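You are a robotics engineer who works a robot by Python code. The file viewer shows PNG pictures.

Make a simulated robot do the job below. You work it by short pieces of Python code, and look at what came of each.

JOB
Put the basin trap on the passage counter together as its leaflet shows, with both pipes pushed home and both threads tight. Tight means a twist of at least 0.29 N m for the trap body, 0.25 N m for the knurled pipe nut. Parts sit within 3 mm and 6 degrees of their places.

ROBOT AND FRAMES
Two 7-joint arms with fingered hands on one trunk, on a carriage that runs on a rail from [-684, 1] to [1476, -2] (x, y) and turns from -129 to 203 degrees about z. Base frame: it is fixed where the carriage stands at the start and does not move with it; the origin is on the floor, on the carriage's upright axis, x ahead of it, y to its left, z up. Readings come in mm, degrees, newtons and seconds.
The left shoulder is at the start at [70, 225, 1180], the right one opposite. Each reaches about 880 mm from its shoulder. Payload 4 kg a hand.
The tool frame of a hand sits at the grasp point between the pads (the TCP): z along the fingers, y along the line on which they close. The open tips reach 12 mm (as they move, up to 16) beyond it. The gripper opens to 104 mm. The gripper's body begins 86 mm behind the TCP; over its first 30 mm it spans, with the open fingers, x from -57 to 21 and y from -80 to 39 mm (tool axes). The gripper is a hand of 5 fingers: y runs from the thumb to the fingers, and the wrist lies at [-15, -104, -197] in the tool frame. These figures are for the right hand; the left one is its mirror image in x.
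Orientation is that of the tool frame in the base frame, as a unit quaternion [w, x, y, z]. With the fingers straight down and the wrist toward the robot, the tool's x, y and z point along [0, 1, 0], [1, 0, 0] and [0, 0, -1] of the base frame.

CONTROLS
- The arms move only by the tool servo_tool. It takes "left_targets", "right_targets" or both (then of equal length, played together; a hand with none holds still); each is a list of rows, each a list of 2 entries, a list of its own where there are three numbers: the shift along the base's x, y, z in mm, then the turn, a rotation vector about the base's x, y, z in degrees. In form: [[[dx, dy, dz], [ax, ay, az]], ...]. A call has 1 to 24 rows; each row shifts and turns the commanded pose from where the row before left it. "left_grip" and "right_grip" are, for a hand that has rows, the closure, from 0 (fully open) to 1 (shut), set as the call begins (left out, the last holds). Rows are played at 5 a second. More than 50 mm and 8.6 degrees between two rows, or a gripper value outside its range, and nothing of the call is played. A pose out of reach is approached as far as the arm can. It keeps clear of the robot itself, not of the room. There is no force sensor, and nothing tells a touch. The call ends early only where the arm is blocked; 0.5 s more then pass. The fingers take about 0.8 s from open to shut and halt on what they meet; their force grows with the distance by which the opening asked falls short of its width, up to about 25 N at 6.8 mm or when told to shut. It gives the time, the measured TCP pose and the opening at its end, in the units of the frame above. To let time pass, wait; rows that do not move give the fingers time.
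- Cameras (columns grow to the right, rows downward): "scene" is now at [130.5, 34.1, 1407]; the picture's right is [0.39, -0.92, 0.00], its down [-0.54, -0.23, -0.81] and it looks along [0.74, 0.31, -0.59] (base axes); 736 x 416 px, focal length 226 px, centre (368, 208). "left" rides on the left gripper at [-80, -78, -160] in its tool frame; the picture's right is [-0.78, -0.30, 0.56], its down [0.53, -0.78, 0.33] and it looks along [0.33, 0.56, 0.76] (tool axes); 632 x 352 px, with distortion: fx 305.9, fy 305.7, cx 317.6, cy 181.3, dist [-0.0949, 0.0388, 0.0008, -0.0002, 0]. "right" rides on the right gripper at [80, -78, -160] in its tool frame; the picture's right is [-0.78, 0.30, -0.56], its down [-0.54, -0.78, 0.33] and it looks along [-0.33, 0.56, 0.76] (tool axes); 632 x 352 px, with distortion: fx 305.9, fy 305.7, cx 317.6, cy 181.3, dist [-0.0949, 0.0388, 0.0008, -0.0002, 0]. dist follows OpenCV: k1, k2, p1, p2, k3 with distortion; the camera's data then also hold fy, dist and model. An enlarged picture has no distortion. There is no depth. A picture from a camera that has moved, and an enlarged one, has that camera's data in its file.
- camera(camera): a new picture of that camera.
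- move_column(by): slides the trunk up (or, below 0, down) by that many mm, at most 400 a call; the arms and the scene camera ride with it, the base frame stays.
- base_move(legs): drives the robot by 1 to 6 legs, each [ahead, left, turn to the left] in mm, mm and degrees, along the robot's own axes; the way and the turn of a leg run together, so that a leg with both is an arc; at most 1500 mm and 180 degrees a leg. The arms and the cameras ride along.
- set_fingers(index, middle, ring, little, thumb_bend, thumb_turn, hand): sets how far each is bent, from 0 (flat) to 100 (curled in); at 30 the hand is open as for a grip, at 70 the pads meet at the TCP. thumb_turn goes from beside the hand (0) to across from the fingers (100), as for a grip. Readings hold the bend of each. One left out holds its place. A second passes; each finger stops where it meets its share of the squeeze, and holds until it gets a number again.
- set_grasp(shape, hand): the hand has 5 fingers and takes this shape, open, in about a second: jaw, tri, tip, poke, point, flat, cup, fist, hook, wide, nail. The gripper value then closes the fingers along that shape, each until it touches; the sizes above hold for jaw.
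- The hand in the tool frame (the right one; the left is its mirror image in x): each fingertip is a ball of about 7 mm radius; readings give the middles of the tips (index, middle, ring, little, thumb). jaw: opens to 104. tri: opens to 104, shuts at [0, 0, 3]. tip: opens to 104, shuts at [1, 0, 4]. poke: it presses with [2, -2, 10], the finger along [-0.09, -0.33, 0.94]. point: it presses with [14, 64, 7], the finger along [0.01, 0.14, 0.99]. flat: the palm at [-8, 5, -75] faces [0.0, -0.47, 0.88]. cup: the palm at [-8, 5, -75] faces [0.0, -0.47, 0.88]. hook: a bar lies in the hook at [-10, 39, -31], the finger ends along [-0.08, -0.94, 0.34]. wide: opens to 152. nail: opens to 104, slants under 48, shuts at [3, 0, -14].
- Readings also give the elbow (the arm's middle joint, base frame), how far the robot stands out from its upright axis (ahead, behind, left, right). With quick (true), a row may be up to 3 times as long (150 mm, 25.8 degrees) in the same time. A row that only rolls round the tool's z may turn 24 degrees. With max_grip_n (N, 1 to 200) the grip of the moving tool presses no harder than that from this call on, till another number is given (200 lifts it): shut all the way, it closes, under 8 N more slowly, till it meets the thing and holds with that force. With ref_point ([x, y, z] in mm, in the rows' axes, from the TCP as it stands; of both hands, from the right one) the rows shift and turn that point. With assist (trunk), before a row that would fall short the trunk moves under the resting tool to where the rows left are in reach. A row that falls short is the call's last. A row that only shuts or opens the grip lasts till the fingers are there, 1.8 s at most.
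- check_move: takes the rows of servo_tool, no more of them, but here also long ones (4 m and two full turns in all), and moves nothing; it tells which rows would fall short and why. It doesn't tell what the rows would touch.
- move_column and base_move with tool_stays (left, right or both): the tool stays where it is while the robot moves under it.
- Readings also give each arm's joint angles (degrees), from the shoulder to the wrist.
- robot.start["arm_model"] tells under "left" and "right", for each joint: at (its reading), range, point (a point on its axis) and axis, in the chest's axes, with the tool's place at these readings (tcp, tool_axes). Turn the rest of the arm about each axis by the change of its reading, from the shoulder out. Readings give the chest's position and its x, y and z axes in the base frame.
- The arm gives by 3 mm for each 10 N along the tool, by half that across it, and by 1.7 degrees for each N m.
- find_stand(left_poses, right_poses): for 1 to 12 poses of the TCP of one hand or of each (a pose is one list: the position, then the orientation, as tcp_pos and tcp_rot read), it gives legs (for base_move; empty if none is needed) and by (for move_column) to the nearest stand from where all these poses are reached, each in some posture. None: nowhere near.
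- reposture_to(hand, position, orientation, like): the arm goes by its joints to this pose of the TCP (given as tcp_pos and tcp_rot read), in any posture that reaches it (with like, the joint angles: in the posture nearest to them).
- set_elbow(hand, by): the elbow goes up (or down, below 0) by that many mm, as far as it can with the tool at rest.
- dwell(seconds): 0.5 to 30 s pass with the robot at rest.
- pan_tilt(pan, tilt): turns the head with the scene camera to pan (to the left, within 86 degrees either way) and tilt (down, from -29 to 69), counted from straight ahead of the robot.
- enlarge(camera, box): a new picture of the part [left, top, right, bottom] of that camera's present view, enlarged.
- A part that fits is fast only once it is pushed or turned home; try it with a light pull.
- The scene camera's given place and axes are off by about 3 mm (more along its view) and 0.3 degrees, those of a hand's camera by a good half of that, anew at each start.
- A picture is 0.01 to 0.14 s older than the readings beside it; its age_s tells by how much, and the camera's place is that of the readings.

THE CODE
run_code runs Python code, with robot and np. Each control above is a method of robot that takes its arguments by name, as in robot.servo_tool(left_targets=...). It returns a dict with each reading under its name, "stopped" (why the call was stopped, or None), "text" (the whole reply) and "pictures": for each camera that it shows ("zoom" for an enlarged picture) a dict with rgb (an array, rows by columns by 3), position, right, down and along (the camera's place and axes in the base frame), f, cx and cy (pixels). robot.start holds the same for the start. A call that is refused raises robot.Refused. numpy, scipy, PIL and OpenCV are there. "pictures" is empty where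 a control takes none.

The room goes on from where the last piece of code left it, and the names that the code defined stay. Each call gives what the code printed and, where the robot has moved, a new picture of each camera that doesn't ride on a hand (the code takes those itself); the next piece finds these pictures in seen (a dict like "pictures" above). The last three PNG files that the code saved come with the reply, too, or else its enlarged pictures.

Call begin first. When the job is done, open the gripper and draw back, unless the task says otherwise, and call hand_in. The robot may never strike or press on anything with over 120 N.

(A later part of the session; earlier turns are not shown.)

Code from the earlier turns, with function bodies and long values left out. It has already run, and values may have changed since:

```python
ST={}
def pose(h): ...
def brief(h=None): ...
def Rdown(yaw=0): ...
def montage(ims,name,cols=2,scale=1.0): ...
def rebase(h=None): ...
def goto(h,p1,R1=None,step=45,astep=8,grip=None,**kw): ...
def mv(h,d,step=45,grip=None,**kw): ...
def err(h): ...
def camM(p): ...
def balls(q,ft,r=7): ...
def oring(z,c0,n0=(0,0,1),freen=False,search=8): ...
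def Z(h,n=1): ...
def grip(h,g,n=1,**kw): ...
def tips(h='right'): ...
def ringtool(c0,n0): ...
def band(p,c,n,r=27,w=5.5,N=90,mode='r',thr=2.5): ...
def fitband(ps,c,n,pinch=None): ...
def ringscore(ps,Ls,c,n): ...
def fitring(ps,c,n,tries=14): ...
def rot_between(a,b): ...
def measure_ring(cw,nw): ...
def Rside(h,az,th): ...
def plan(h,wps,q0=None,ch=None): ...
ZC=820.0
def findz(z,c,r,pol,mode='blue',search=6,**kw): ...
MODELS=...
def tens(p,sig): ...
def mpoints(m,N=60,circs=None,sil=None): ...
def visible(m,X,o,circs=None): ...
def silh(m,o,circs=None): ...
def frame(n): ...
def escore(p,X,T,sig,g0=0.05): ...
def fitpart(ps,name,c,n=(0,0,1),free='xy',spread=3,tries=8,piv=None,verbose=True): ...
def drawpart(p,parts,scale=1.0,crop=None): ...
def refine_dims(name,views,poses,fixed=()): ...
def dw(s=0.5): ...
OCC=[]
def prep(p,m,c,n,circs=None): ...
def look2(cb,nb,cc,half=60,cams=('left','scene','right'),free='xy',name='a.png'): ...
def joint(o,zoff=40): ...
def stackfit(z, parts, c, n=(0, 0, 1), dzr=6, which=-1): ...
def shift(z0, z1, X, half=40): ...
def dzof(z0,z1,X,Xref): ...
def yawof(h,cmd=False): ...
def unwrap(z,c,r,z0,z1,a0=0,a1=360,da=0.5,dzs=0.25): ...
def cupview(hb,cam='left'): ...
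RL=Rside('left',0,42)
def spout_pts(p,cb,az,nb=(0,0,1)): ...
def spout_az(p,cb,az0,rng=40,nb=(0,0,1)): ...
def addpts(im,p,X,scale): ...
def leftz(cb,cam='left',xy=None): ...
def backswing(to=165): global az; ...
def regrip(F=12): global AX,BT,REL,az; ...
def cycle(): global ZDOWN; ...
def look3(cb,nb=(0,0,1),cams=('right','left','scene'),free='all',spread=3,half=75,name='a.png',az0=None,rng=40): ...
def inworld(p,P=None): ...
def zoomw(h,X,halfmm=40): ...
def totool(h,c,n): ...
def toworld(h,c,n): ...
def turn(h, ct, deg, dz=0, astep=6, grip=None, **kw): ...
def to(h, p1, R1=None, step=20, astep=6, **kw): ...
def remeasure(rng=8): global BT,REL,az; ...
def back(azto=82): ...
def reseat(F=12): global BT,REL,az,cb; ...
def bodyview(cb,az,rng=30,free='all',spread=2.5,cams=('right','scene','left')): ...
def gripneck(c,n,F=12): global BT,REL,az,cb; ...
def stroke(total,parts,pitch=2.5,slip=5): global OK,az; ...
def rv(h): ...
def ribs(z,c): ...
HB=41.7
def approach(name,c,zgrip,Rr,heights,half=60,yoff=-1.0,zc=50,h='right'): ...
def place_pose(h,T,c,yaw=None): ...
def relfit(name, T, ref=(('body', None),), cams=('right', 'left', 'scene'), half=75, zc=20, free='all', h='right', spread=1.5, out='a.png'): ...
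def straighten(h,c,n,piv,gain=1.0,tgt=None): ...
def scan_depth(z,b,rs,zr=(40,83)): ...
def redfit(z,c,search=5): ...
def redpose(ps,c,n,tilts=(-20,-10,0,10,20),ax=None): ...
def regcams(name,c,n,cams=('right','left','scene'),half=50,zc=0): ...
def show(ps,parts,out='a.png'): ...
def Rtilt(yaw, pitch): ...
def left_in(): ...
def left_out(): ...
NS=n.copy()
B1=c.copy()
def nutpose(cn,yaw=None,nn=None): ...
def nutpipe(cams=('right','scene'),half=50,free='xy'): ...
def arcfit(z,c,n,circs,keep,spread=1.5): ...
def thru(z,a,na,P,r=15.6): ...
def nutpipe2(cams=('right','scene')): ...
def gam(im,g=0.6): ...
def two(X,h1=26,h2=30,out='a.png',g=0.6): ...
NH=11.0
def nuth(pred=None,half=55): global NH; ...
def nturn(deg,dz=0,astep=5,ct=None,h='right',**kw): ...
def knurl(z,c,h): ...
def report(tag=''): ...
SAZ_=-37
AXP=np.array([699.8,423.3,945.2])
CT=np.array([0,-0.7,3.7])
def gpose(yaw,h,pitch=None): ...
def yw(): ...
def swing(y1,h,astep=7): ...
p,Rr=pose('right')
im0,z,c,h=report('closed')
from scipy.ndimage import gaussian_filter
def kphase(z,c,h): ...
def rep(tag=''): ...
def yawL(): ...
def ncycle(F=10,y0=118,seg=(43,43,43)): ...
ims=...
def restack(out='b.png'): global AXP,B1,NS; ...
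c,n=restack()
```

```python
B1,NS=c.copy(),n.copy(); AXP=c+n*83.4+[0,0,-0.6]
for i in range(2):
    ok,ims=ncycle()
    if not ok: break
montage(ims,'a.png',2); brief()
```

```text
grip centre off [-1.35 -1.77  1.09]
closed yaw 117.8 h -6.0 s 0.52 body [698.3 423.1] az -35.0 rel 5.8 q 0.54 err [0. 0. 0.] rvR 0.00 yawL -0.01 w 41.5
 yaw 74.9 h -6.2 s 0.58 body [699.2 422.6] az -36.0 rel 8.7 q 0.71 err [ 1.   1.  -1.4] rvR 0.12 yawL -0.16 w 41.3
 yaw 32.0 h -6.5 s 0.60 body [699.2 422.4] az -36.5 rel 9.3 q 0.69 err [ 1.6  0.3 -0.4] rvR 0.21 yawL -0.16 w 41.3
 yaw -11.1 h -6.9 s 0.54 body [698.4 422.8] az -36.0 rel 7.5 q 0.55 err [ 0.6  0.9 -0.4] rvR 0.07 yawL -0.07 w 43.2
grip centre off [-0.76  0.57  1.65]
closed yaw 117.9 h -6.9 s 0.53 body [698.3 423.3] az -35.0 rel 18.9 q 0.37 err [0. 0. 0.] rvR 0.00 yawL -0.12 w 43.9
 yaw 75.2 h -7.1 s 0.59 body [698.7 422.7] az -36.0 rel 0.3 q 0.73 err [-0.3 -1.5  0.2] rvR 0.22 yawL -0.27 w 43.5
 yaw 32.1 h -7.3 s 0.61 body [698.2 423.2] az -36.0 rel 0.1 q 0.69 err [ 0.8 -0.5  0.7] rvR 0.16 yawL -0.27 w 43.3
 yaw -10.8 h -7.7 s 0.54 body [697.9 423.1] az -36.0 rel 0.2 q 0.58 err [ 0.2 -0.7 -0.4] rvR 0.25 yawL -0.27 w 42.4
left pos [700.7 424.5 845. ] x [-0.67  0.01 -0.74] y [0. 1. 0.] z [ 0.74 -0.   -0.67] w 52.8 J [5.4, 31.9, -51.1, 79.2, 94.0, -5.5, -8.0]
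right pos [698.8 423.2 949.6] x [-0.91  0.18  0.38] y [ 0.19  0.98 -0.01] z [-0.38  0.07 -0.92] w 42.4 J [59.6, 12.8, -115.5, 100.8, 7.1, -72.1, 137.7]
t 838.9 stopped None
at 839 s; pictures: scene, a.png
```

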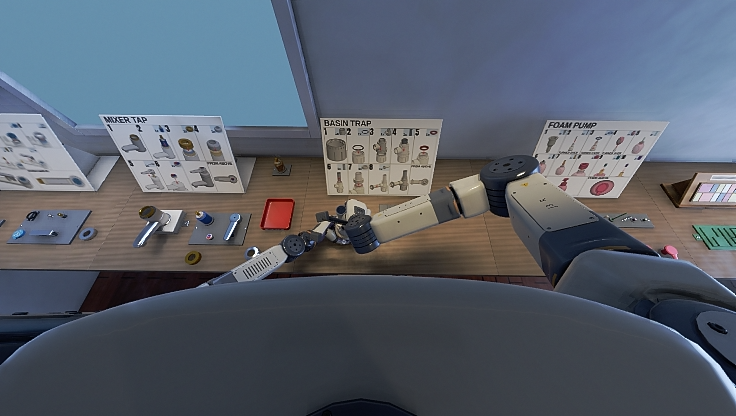

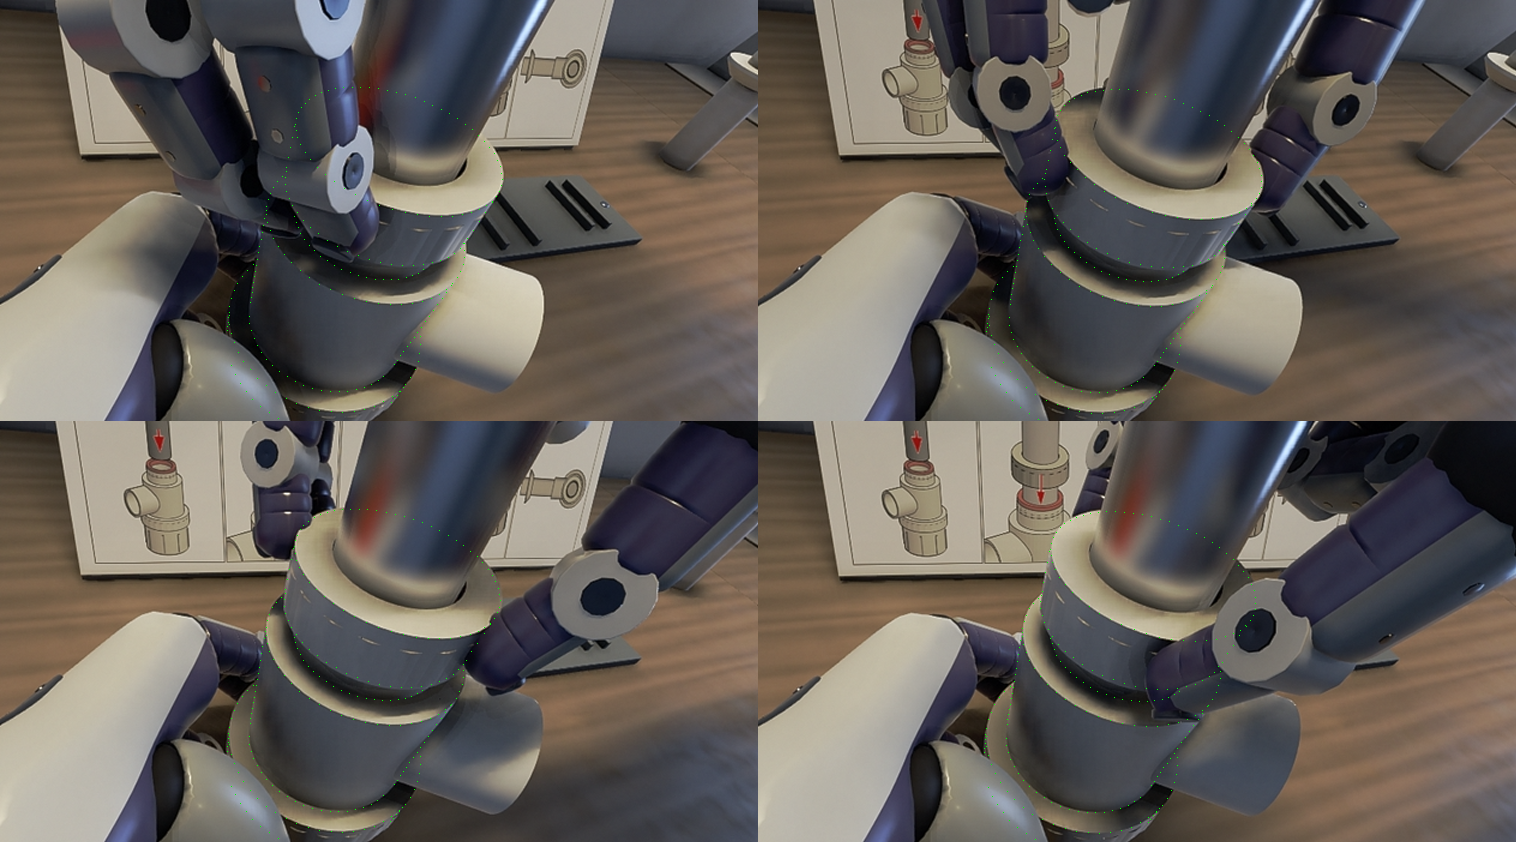

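```python
grip('right',0.25,2); swing(70,NH+0.8); dw()
grip('left',1.0,2,max_grip_n=5); grip('left',0.36,2); grip('left',0.2,2); dw()
c,n=restack(); B1,NS=c.copy(),n.copy()
p,Rr=pose('left'); print((p+Rr.apply(tips('left')))-(c-n*HB)); brief()
```

```text
stk at [698.25 422.7  862.17] n [0.003, 0.001, 1.0] score 0.65
[[ 12.05  50.1   28.99]
 [  0.45  49.48  15.48]
 [-54.78  -4.46  42.88]
 [-68.51  -5.21  40.02]
 [  4.83 -48.36  22.12]]
left pos [701.  424.8 845.2] x [-0.67  0.   -0.74] y [0. 1. 0.] z [ 0.74  0.   -0.67] w 82.5 J [5.5, 32.0, -51.3, 79.4, 93.8, -5.3, -7.5]
right pos [698.7 425.8 948.9] x [-0.33 -0.86  0.4 ] y [-0.94  0.35 -0.02] z [-0.12 -0.38 -0.92] w 80.2 J [82.6, 5.4, -140.5, 78.0, 8.3, 15.1, 104.0]
t 847.7 stopped None
at 848 s; pictures: scene, b.png
```

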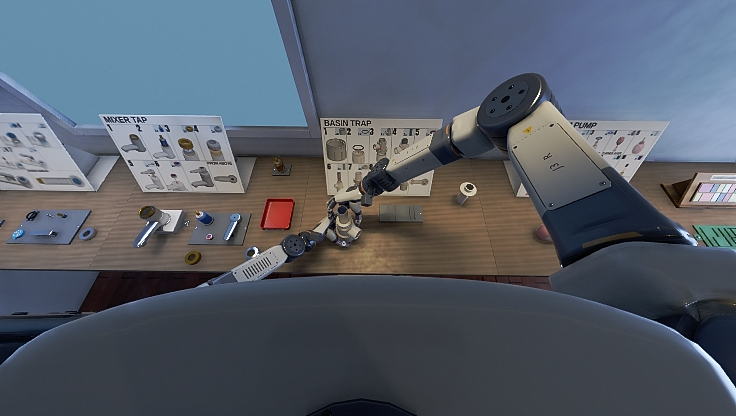

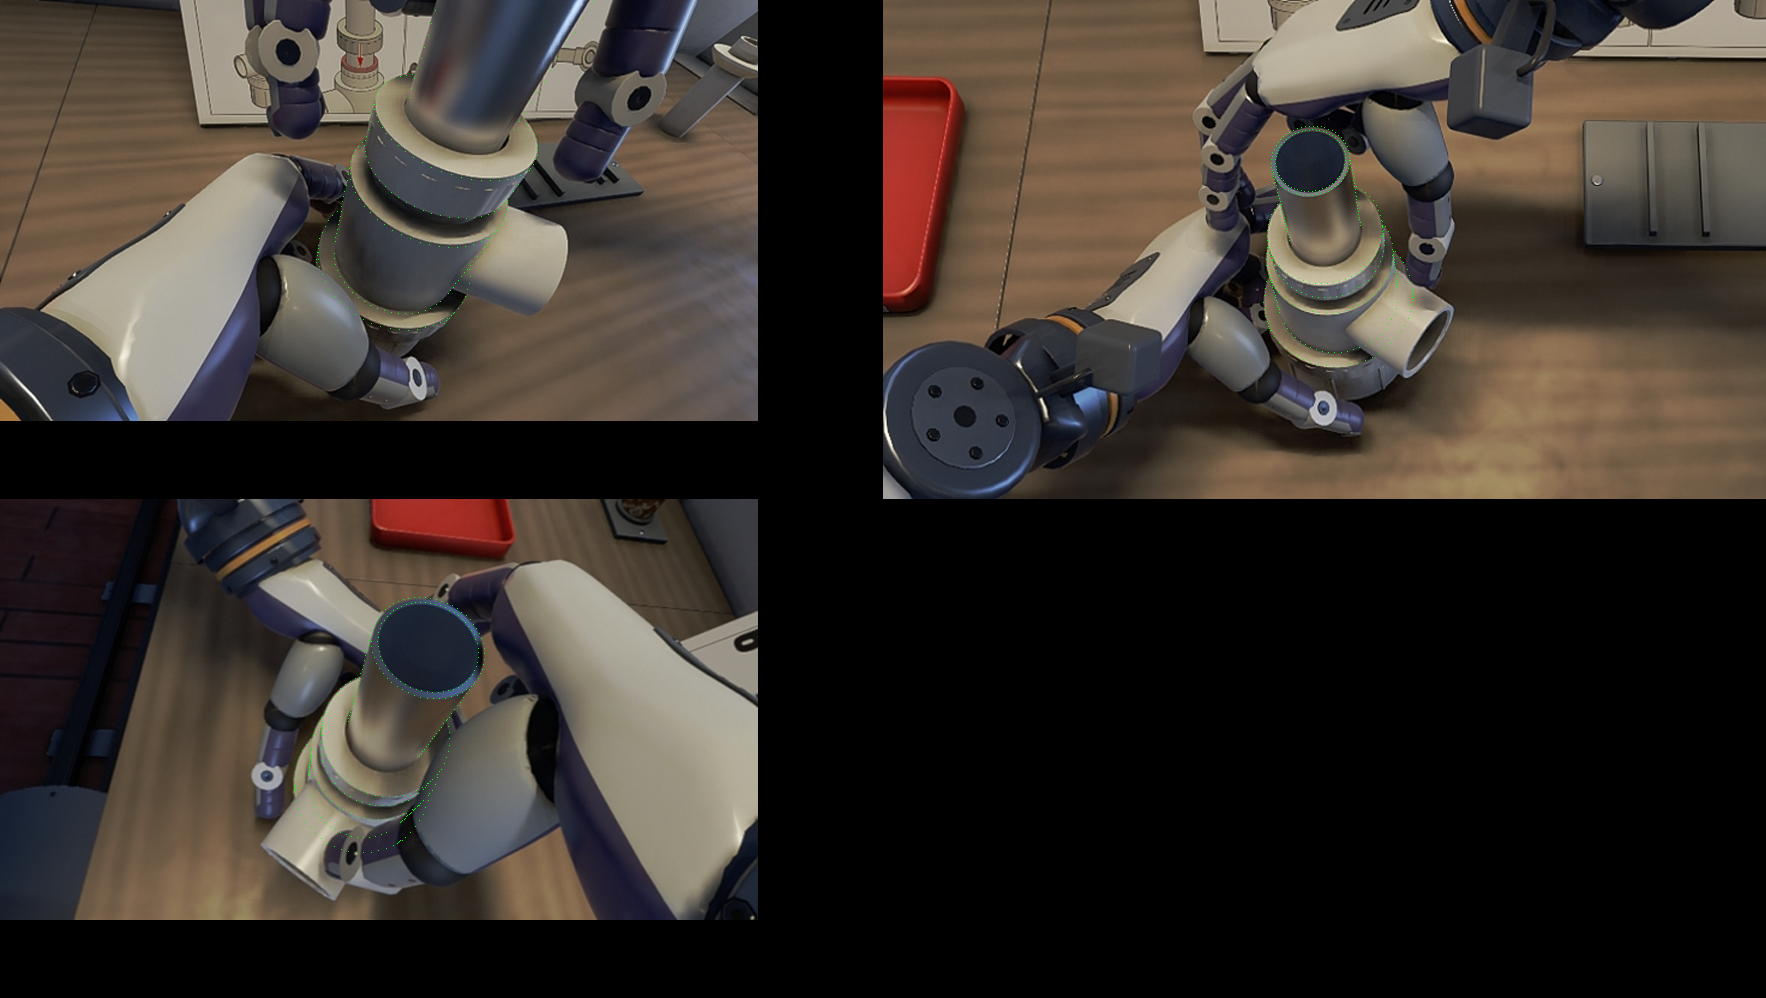

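```python
rebase('left'); mv('left',[-5.0,-0.3,0],step=3); dw(); p,Rr=pose('left'); print((p+Rr.apply(tips('left')))[[0,1,4]]-(B1-NS*HB))
grip('left',0.3,1,max_grip_n=5); grip('left',1.0,2,max_grip_n=5); dw(); print(ST['left_grip_width']); grip('left',1.0,2,max_grip_n=20); dw(); brief()
c,n=restack(); B1,NS=c.copy(),n.copy(); AXP=c+n*83.4+[0,0,-1.0]
```

```text
[[  6.36  48.52  30.05]
 [ -5.24  47.87  16.55]
 [ -0.68 -49.96  23.26]]
61.7
left pos [695.5 423.4 846.1] x [-0.67  0.   -0.74] y [0. 1. 0.] z [ 0.74  0.   -0.67] w 56.1 J [4.2, 31.6, -48.9, 79.3, 95.7, -6.8, -10.8]
right pos [698.8 425.8 948.9] x [-0.33 -0.86  0.4 ] y [-0.94  0.35 -0.02] z [-0.12 -0.38 -0.92] w 80.2 J [82.6, 5.4, -140.5, 78.0, 8.3, 15.1, 104.0]
t 853.7 stopped None
stk at [695.72 421.43 862.75] n [-0.005, 0.003, 1.0] score 0.63
at 854 s; pictures: scene, b.png
```

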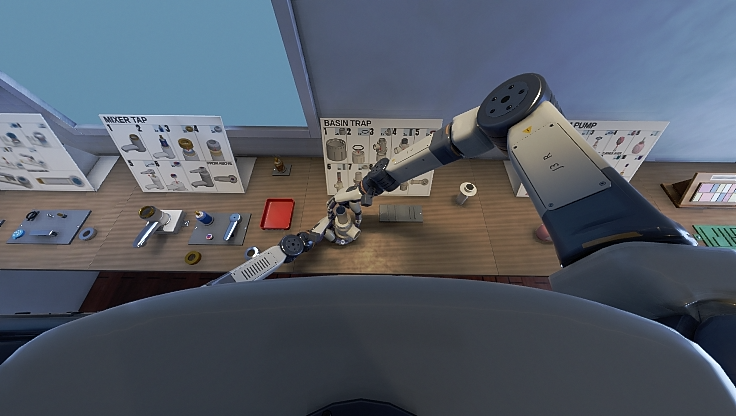

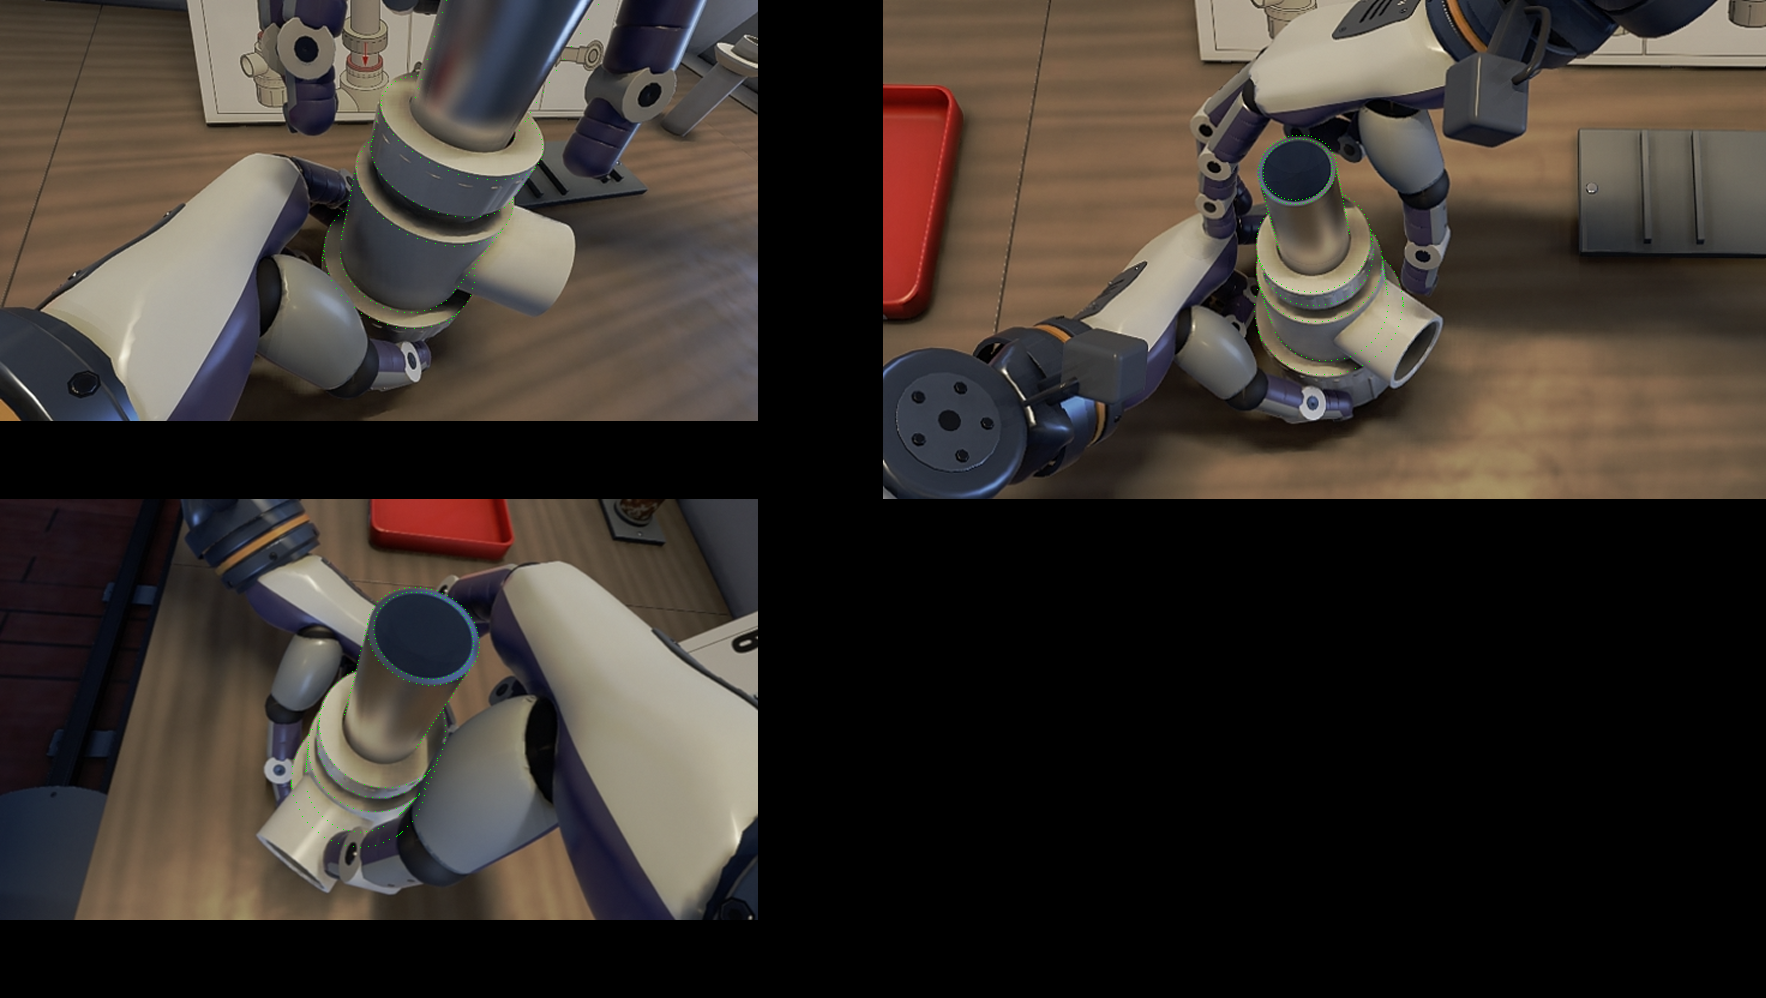

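```python
def rep(tag=''):
    global LAST
    c,h,s,im,z=nuth(); a=spout_az(z,c,SAZ_,8,NS); ph,q=kphase(z,c,h); y=yw(); LAST=dict(rel=(ph-y)%20,q=q,az=a[0],h=h,ph=ph)
    print(tag,'yaw %.1f'%y,'h %.1f s %.2f'%(h,s),'body',c[:2].round(1),'az',a[0],'ph %.1f rel %.1f q %.2f'%(ph,(ph-y)%20,q),'err',err('right')[0].round(1),'rvR %.2f'%rv('right')[2],'yawL %.2f'%yawL(),'w',ST['right_grip_width'],ST['left_grip_width'])
    return im,z,c,h
def ncycle(F=10,y0=112,seg=(24,)*5):
    grip('right',0.3,2); swing(y0,NH+0.8); dw()
    p,Rr=pose('right'); d=p+Rr.apply(CT)-AXP-NS*(NH+8.7); print('grip centre off',d)
    if np.linalg.norm(d)>2.5: rebase('right'); mv('right',-0.5*d,step=2); dw()
    grip('right',0.42,1,max_grip_n=F); grip('right',1.0,2,max_grip_n=F); dw(); rebase('right'); ims=[rep('closed')[0]]; r0=None; y0L=yawL(); a0=LAST['az']
    for k,s in enumerate(seg):
        nturn(-s,-2.5*s/360-(0.3 if k==0 else 0),ct=CT); dw(); im,z,c,h=rep(); ims.append(im)
        if r0 is None: r0=LAST['rel']
        slip=abs((LAST['rel']-r0+10)%20-10)
        if not 36<ST['right_grip_width']<47 or np.linalg.norm(c-B1)>5 or rv('right')[2]>0.6 or slip>3.5 or yawL()-y0L<-0.35 or abs(LAST['az']-a0)>3: print('STOP'); return False,ims
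    return True,ims
for i in range(2):
    ok,ims=ncycle()
    if not ok: break
montage(ims[-4:],'a.png',2); brief()
```

```text
grip centre off [-0.32 -0.81  1.54]
closed yaw 112.0 h -7.1 s 0.53 body [695.3 421.5] az -36.5 ph 8.0 rel 16.0 q 0.54 err [0. 0. 0.] rvR 0.00 yawL -0.12 w 42.9 56.2
 yaw 88.2 h -7.4 s 0.55 body [696.  421.6] az -37.0 ph 4.3 rel 16.2 q 0.66 err [ 0.5  0.  -0.5] rvR 0.18 yawL -0.16 w 42.8 56.2
 yaw 64.2 h -7.3 s 0.59 body [696.1 421.7] az -37.0 ph 0.2 rel 15.9 q 0.68 err [0.4 0.3 0.1] rvR 0.26 yawL -0.16 w 42.6 56.2
 yaw 40.2 h -7.8 s 0.61 body [695.9 421.9] az -38.0 ph 16.0 rel 15.8 q 0.69 err [-1.   1.2 -0.5] rvR 0.18 yawL -0.22 w 43.0 55.4
 yaw 16.1 h -7.8 s 0.58 body [695.6 422. ] az -37.5 ph 14.0 rel 17.9 q 0.71 err [-0.3  0.9  0.3] rvR 0.09 yawL -0.17 w 43.0 55.7
 yaw -7.8 h -8.1 s 0.53 body [695.3 421.9] az -37.5 ph 8.1 rel 15.8 q 0.57 err [-0.4  0.9  0.1] rvR 0.26 yawL -0.07 w 43.0 55.7
grip centre off [-0.23  0.49  1.26]
closed yaw 111.8 h -7.8 s 0.53 body [695.4 421.9] az -37.0 ph 8.9 rel 17.2 q 0.46 err [0. 0. 0.] rvR 0.00 yawL -0.07 w 42.1 55.5
 yaw 88.0 h -8.1 s 0.56 body [695.7 422.3] az -37.5 ph 6.3 rel 18.3 q 0.65 err [ 0.1 -0.9  0.2] rvR 0.26 yawL -0.16 w 42.5 55.5
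 yaw 64.4 h -8.4 s 0.62 body [696.  421.4] az -40.5 ph 6.1 rel 1.8 q 0.71 err [ 0.1 -1.6  1.3] rvR 0.60 yawL -0.47 w 43.0 55.6
STOP
left pos [695.4 423.2 846.4] x [-0.67  0.01 -0.74] y [0.01 1.   0.  ] z [ 0.74 -0.01 -0.67] w 55.6 J [4.3, 31.6, -48.7, 79.2, 96.0, -7.4, -11.3]
right pos [695.2 422.3 951. ] x [-0.4  -0.83  0.39] y [-0.9   0.43 -0.  ] z [-0.16 -0.35 -0.92] w 43.0 J [78.3, 10.9, -132.1, 81.8, -29.2, 9.0, 137.5]
t 885.1 stopped None
at 885 s; pictures: scene, a.png
```

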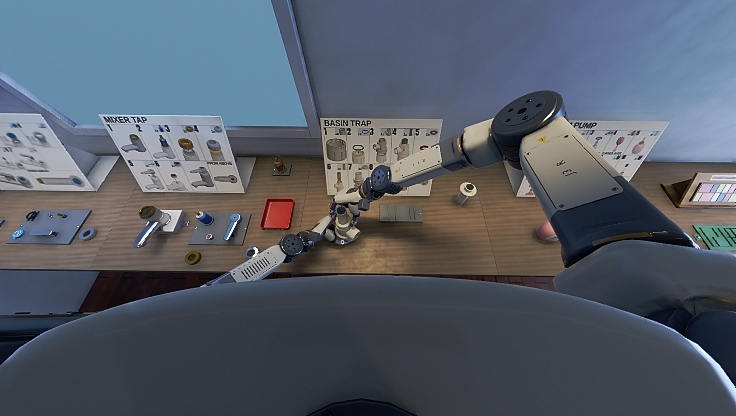

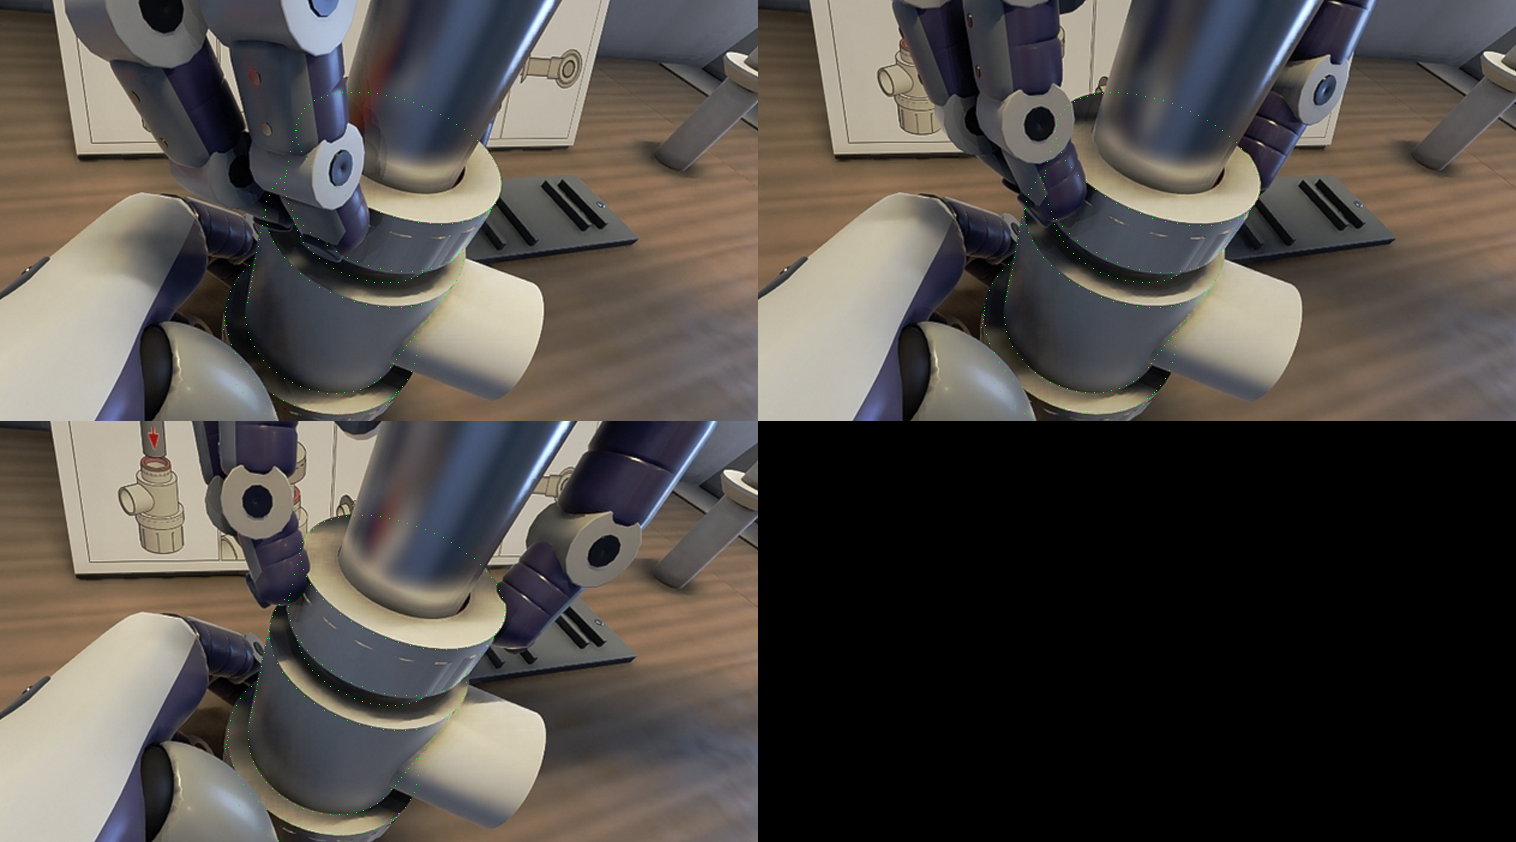

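```python
grip('left',1.0,1,max_grip_n=25); grip('right',1.0,1,max_grip_n=20); dw(); ims=[rep('firm')[0]]
for k in range(5):
    nturn(-4,-0.03,astep=2,ct=CT); dw(); im,z,c,h=rep(); ims.append(im)
    if not 34<ST['right_grip_width']<47 or np.linalg.norm(c-B1)>5 or (rv('right')[2]>0.95 and yawL()<-0.85) or rv('right')[2]>1.2: break
montage(ims[-4:],'a.png',2); brief()
```

```text
firm yaw 64.4 h -8.4 s 0.61 body [696.2 421.3] az -40.0 ph 4.5 rel 0.2 q 0.70 err [ 0.2 -1.4  1.3] rvR 0.59 yawL -0.47 w 40.3 53.7
 yaw 60.6 h -8.1 s 0.61 body [696.6 422.3] az -40.0 ph 1.0 rel 0.4 q 0.70 err [ 1.  -0.2 -0.8] rvR 0.85 yawL -0.62 w 39.6 53.7
 yaw 56.7 h -9.5 s 0.63 body [695.6 420. ] az -40.0 ph 18.5 rel 1.7 q 0.71 err [ 0.6 -0.6 -0.6] rvR 0.94 yawL -0.67 w 39.5 53.7
 yaw 52.7 h -9.7 s 0.62 body [695.4 419.6] az -40.5 ph 15.4 rel 2.7 q 0.69 err [-0.4 -0.1  0.3] rvR 0.87 yawL -0.73 w 39.8 53.7
 yaw 48.9 h -10.1 s 0.61 body [694.6 419.1] az -40.5 ph 13.1 rel 4.3 q 0.67 err [-0.4 -0.4  0.1] rvR 1.07 yawL -0.73 w 39.6 53.3
 yaw 44.9 h -10.0 s 0.62 body [695.1 418.5] az -40.5 ph 11.0 rel 6.1 q 0.68 err [ 0.1 -1.1  1.6] rvR 1.14 yawL -0.94 w 39.0 52.9
left pos [696.3 421.4 845.4] x [-0.67  0.02 -0.74] y [0.02 1.   0.01] z [ 0.74 -0.01 -0.67] w 52.9 J [3.8, 31.3, -48.0, 79.3, 96.5, -7.9, -12.8]
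right pos [695.7 422.7 951.1] x [-0.65 -0.65  0.39] y [-0.71  0.71 -0.01] z [-0.27 -0.28 -0.92] w 39.0 J [81.7, 9.7, -138.7, 91.7, -11.8, -13.8, 138.0]
t 893.1 stopped None
at 893 s; pictures: scene, a.png
```

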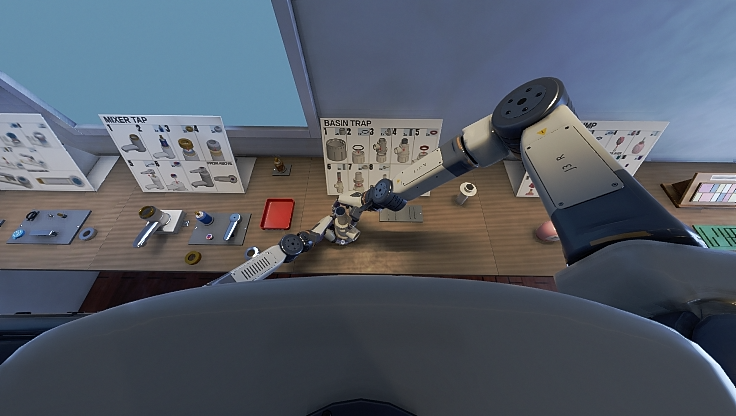

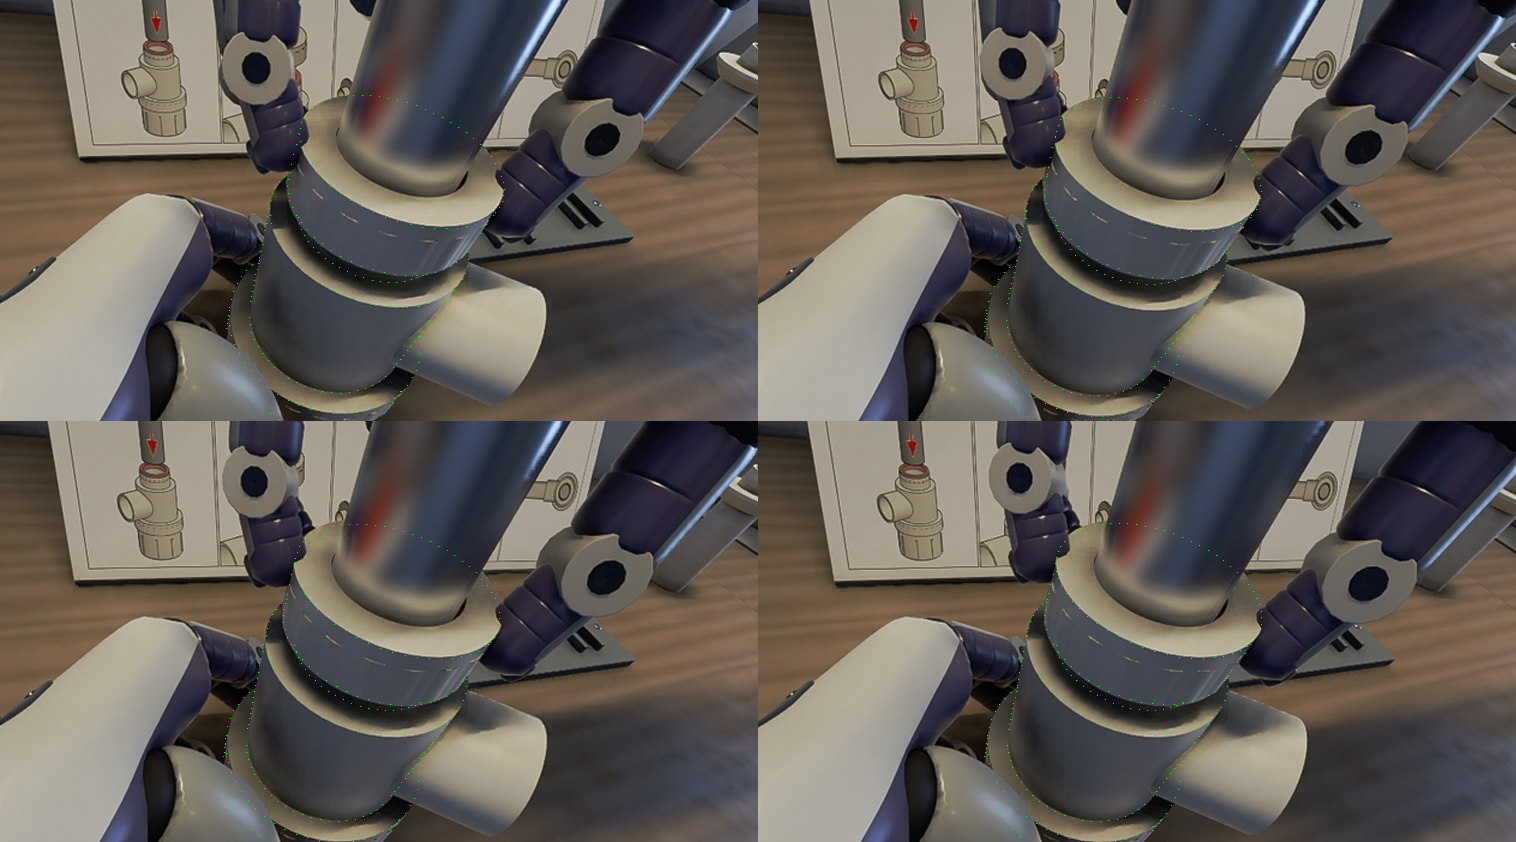

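```python
y1,l1=yw(),yawL()
grip('right',1.0,2,max_grip_n=8); grip('right',0.5,2); grip('right',0.25,2); dw(); im,z,c,h=rep('released'); print('spring back R %.2f L %.2f'%(yw()-y1,yawL()-l1))
grip('left',1.0,2,max_grip_n=15); dw(); NH=-8.6
c,n=restack(); B1,NS=c.copy(),n.copy()
```

```text
released yaw 44.2 h -9.1 s 0.57 body [694. 419.] az -36.5 ph 14.4 rel 10.2 q 0.68 err [ 0.8 -1.7 -0.7] rvR 0.39 yawL -0.12 w 79.0 52.9
spring back R -0.75 L 0.83
stk at [695.72 418.25 861.5 ] n [-0.009, 0.016, 1.0] score 0.66
at 898 s; pictures: scene, b.png
```

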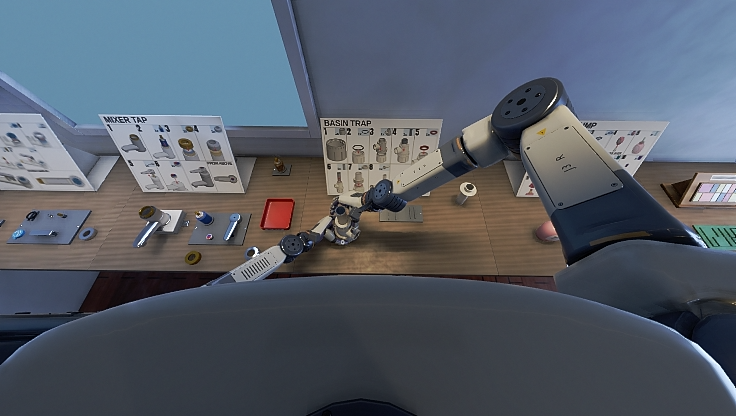

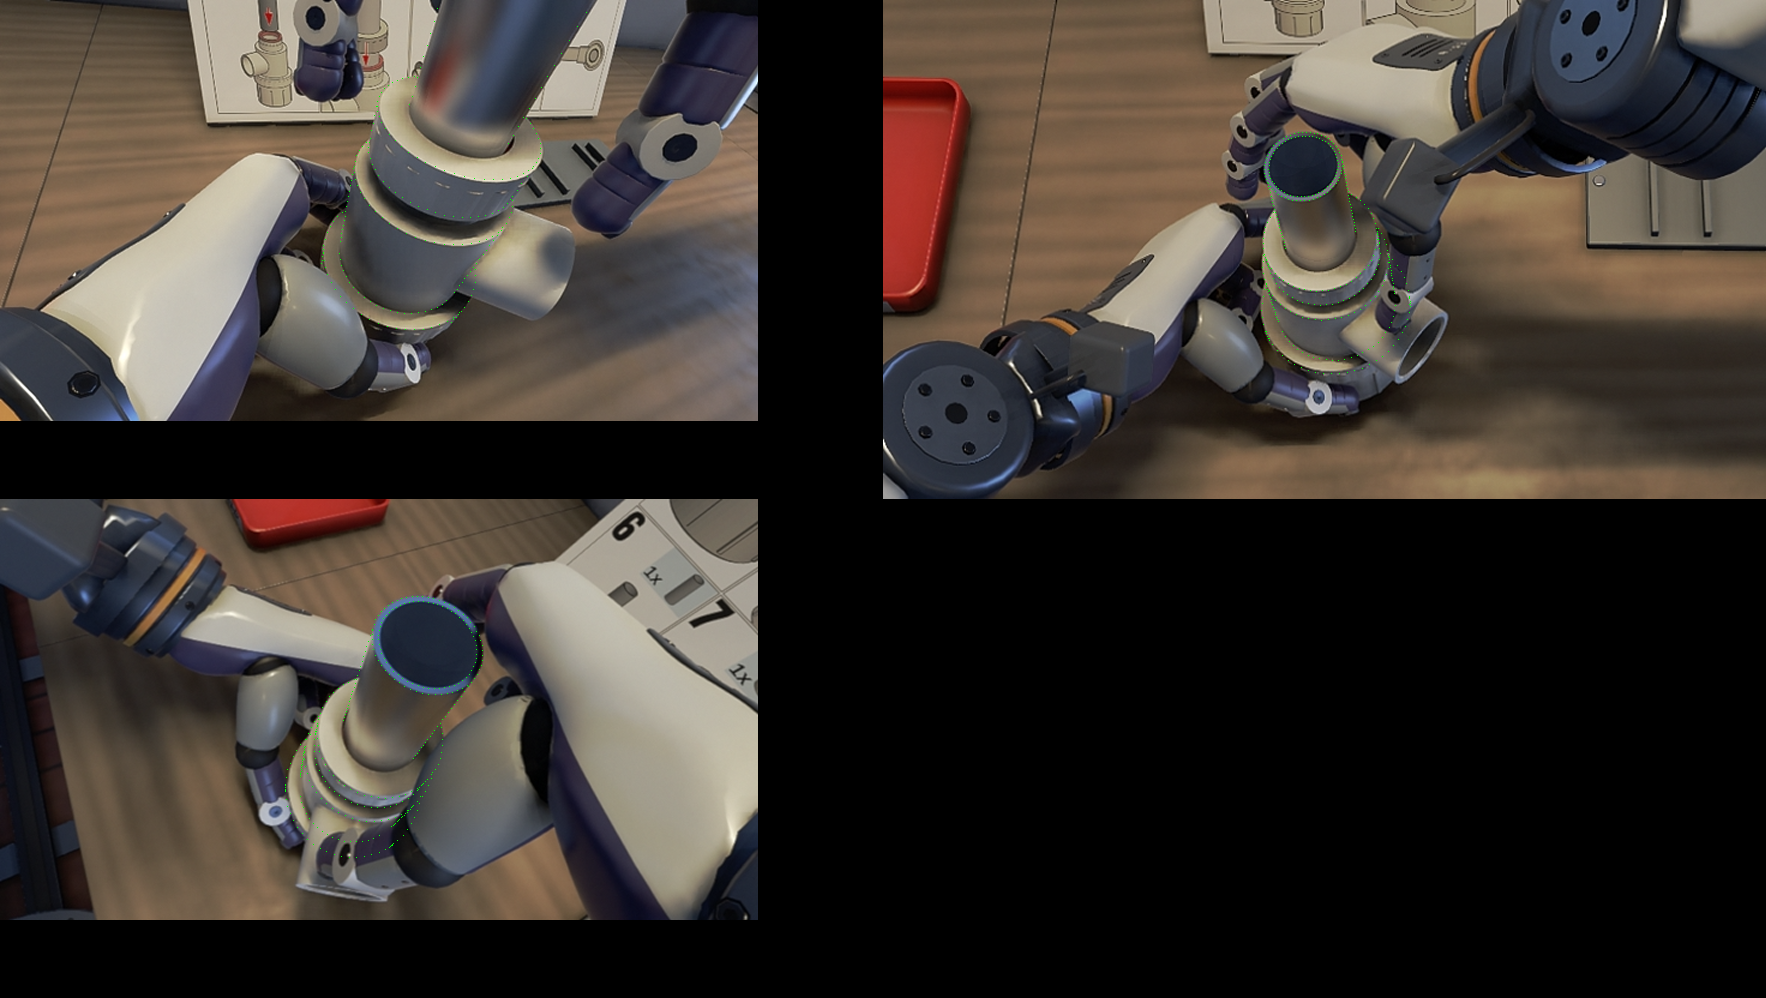

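```python
rebase('right'); mv('right',NS*115,step=10); dw(); brief()
OUT=np.array([1149.7,570.9,ZC])
plan('right',[([850,420,1080],Rtilt(70,80)),([1050,480,1070],Rdown(70)),(OUT+[0,-20,230],Rdown(70))])
```

```text
left pos [695.9 421.3 844.1] x [-0.67  0.   -0.74] y [0. 1. 0.] z [ 0.74  0.   -0.67] w 56.8 J [4.4, 31.9, -49.4, 79.5, 95.2, -6.4, -9.9]
right pos [ 694.6  424.1 1065.4] x [-0.66 -0.64  0.39] y [-0.7   0.72 -0.01] z [-0.27 -0.28 -0.92] w 79.0 J [98.6, 12.5, -136.7, 106.6, 12.5, -15.2, 123.7]
t 901.7 stopped None
[ 850  420 1080] err 0.0 [  89.   46. -119.  113.   92.  -26.   -6.] [1228.  324. 1421.]
[1050  480 1070] err 0.0 [ 47.  68. -66. 102. 100. -50. -50.] [1307.  187. 1343.]
[1149.7  550.9 1050. ] err 0.0 [ 42.  58. -48.  73. 103. -67. -72.] [1279.  214. 1300.]
at 902 s; pictures: scene
```

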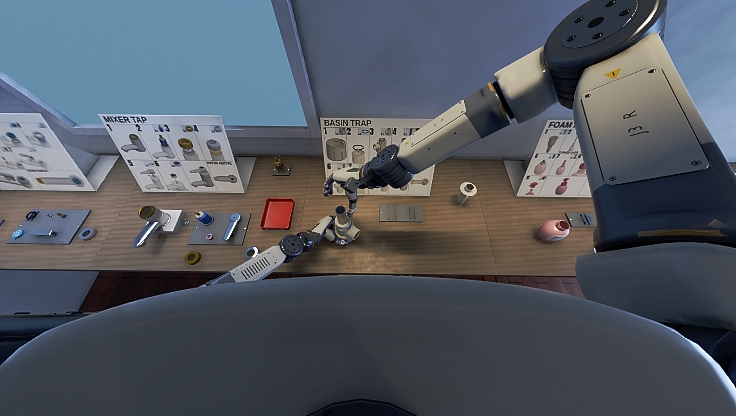

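```python
goto('right',[850,420,1085],Rtilt(55,80),step=30); goto('right',[1080,470,1040],Rdown(30),step=30); dw(); brief(); print(ST['right_elbow'])
z1=zoomw('right',OUT+[0,0,60],70); s=zoomw('scene',OUT+[0,0,60],60); l=zoomw('left',OUT+[0,0,60],70)
montage([gam(z1['rgb'],.7),gam(s['rgb'],.7),gam(l['rgb'],.7)],'a.png',2,1.2)
```

```text
left pos [696.  421.3 844.1] x [-0.67  0.   -0.74] y [0. 1. 0.] z [ 0.74  0.   -0.67] w 56.2 J [4.3, 31.8, -49.2, 79.3, 96.0, -6.6, -10.9]
right pos [1081.6  468.3 1039.9] x [-0.87 -0.5  -0.  ] y [-0.5   0.87  0.  ] z [ 0.  0. -1.] w 79.0 J [96.4, 71.8, -135.5, 113.1, 43.6, -20.1, 42.4]
t 907.3 stopped None
[1317.3, 195.6, 1433.9]
at 907 s; pictures: scene, a.png
```

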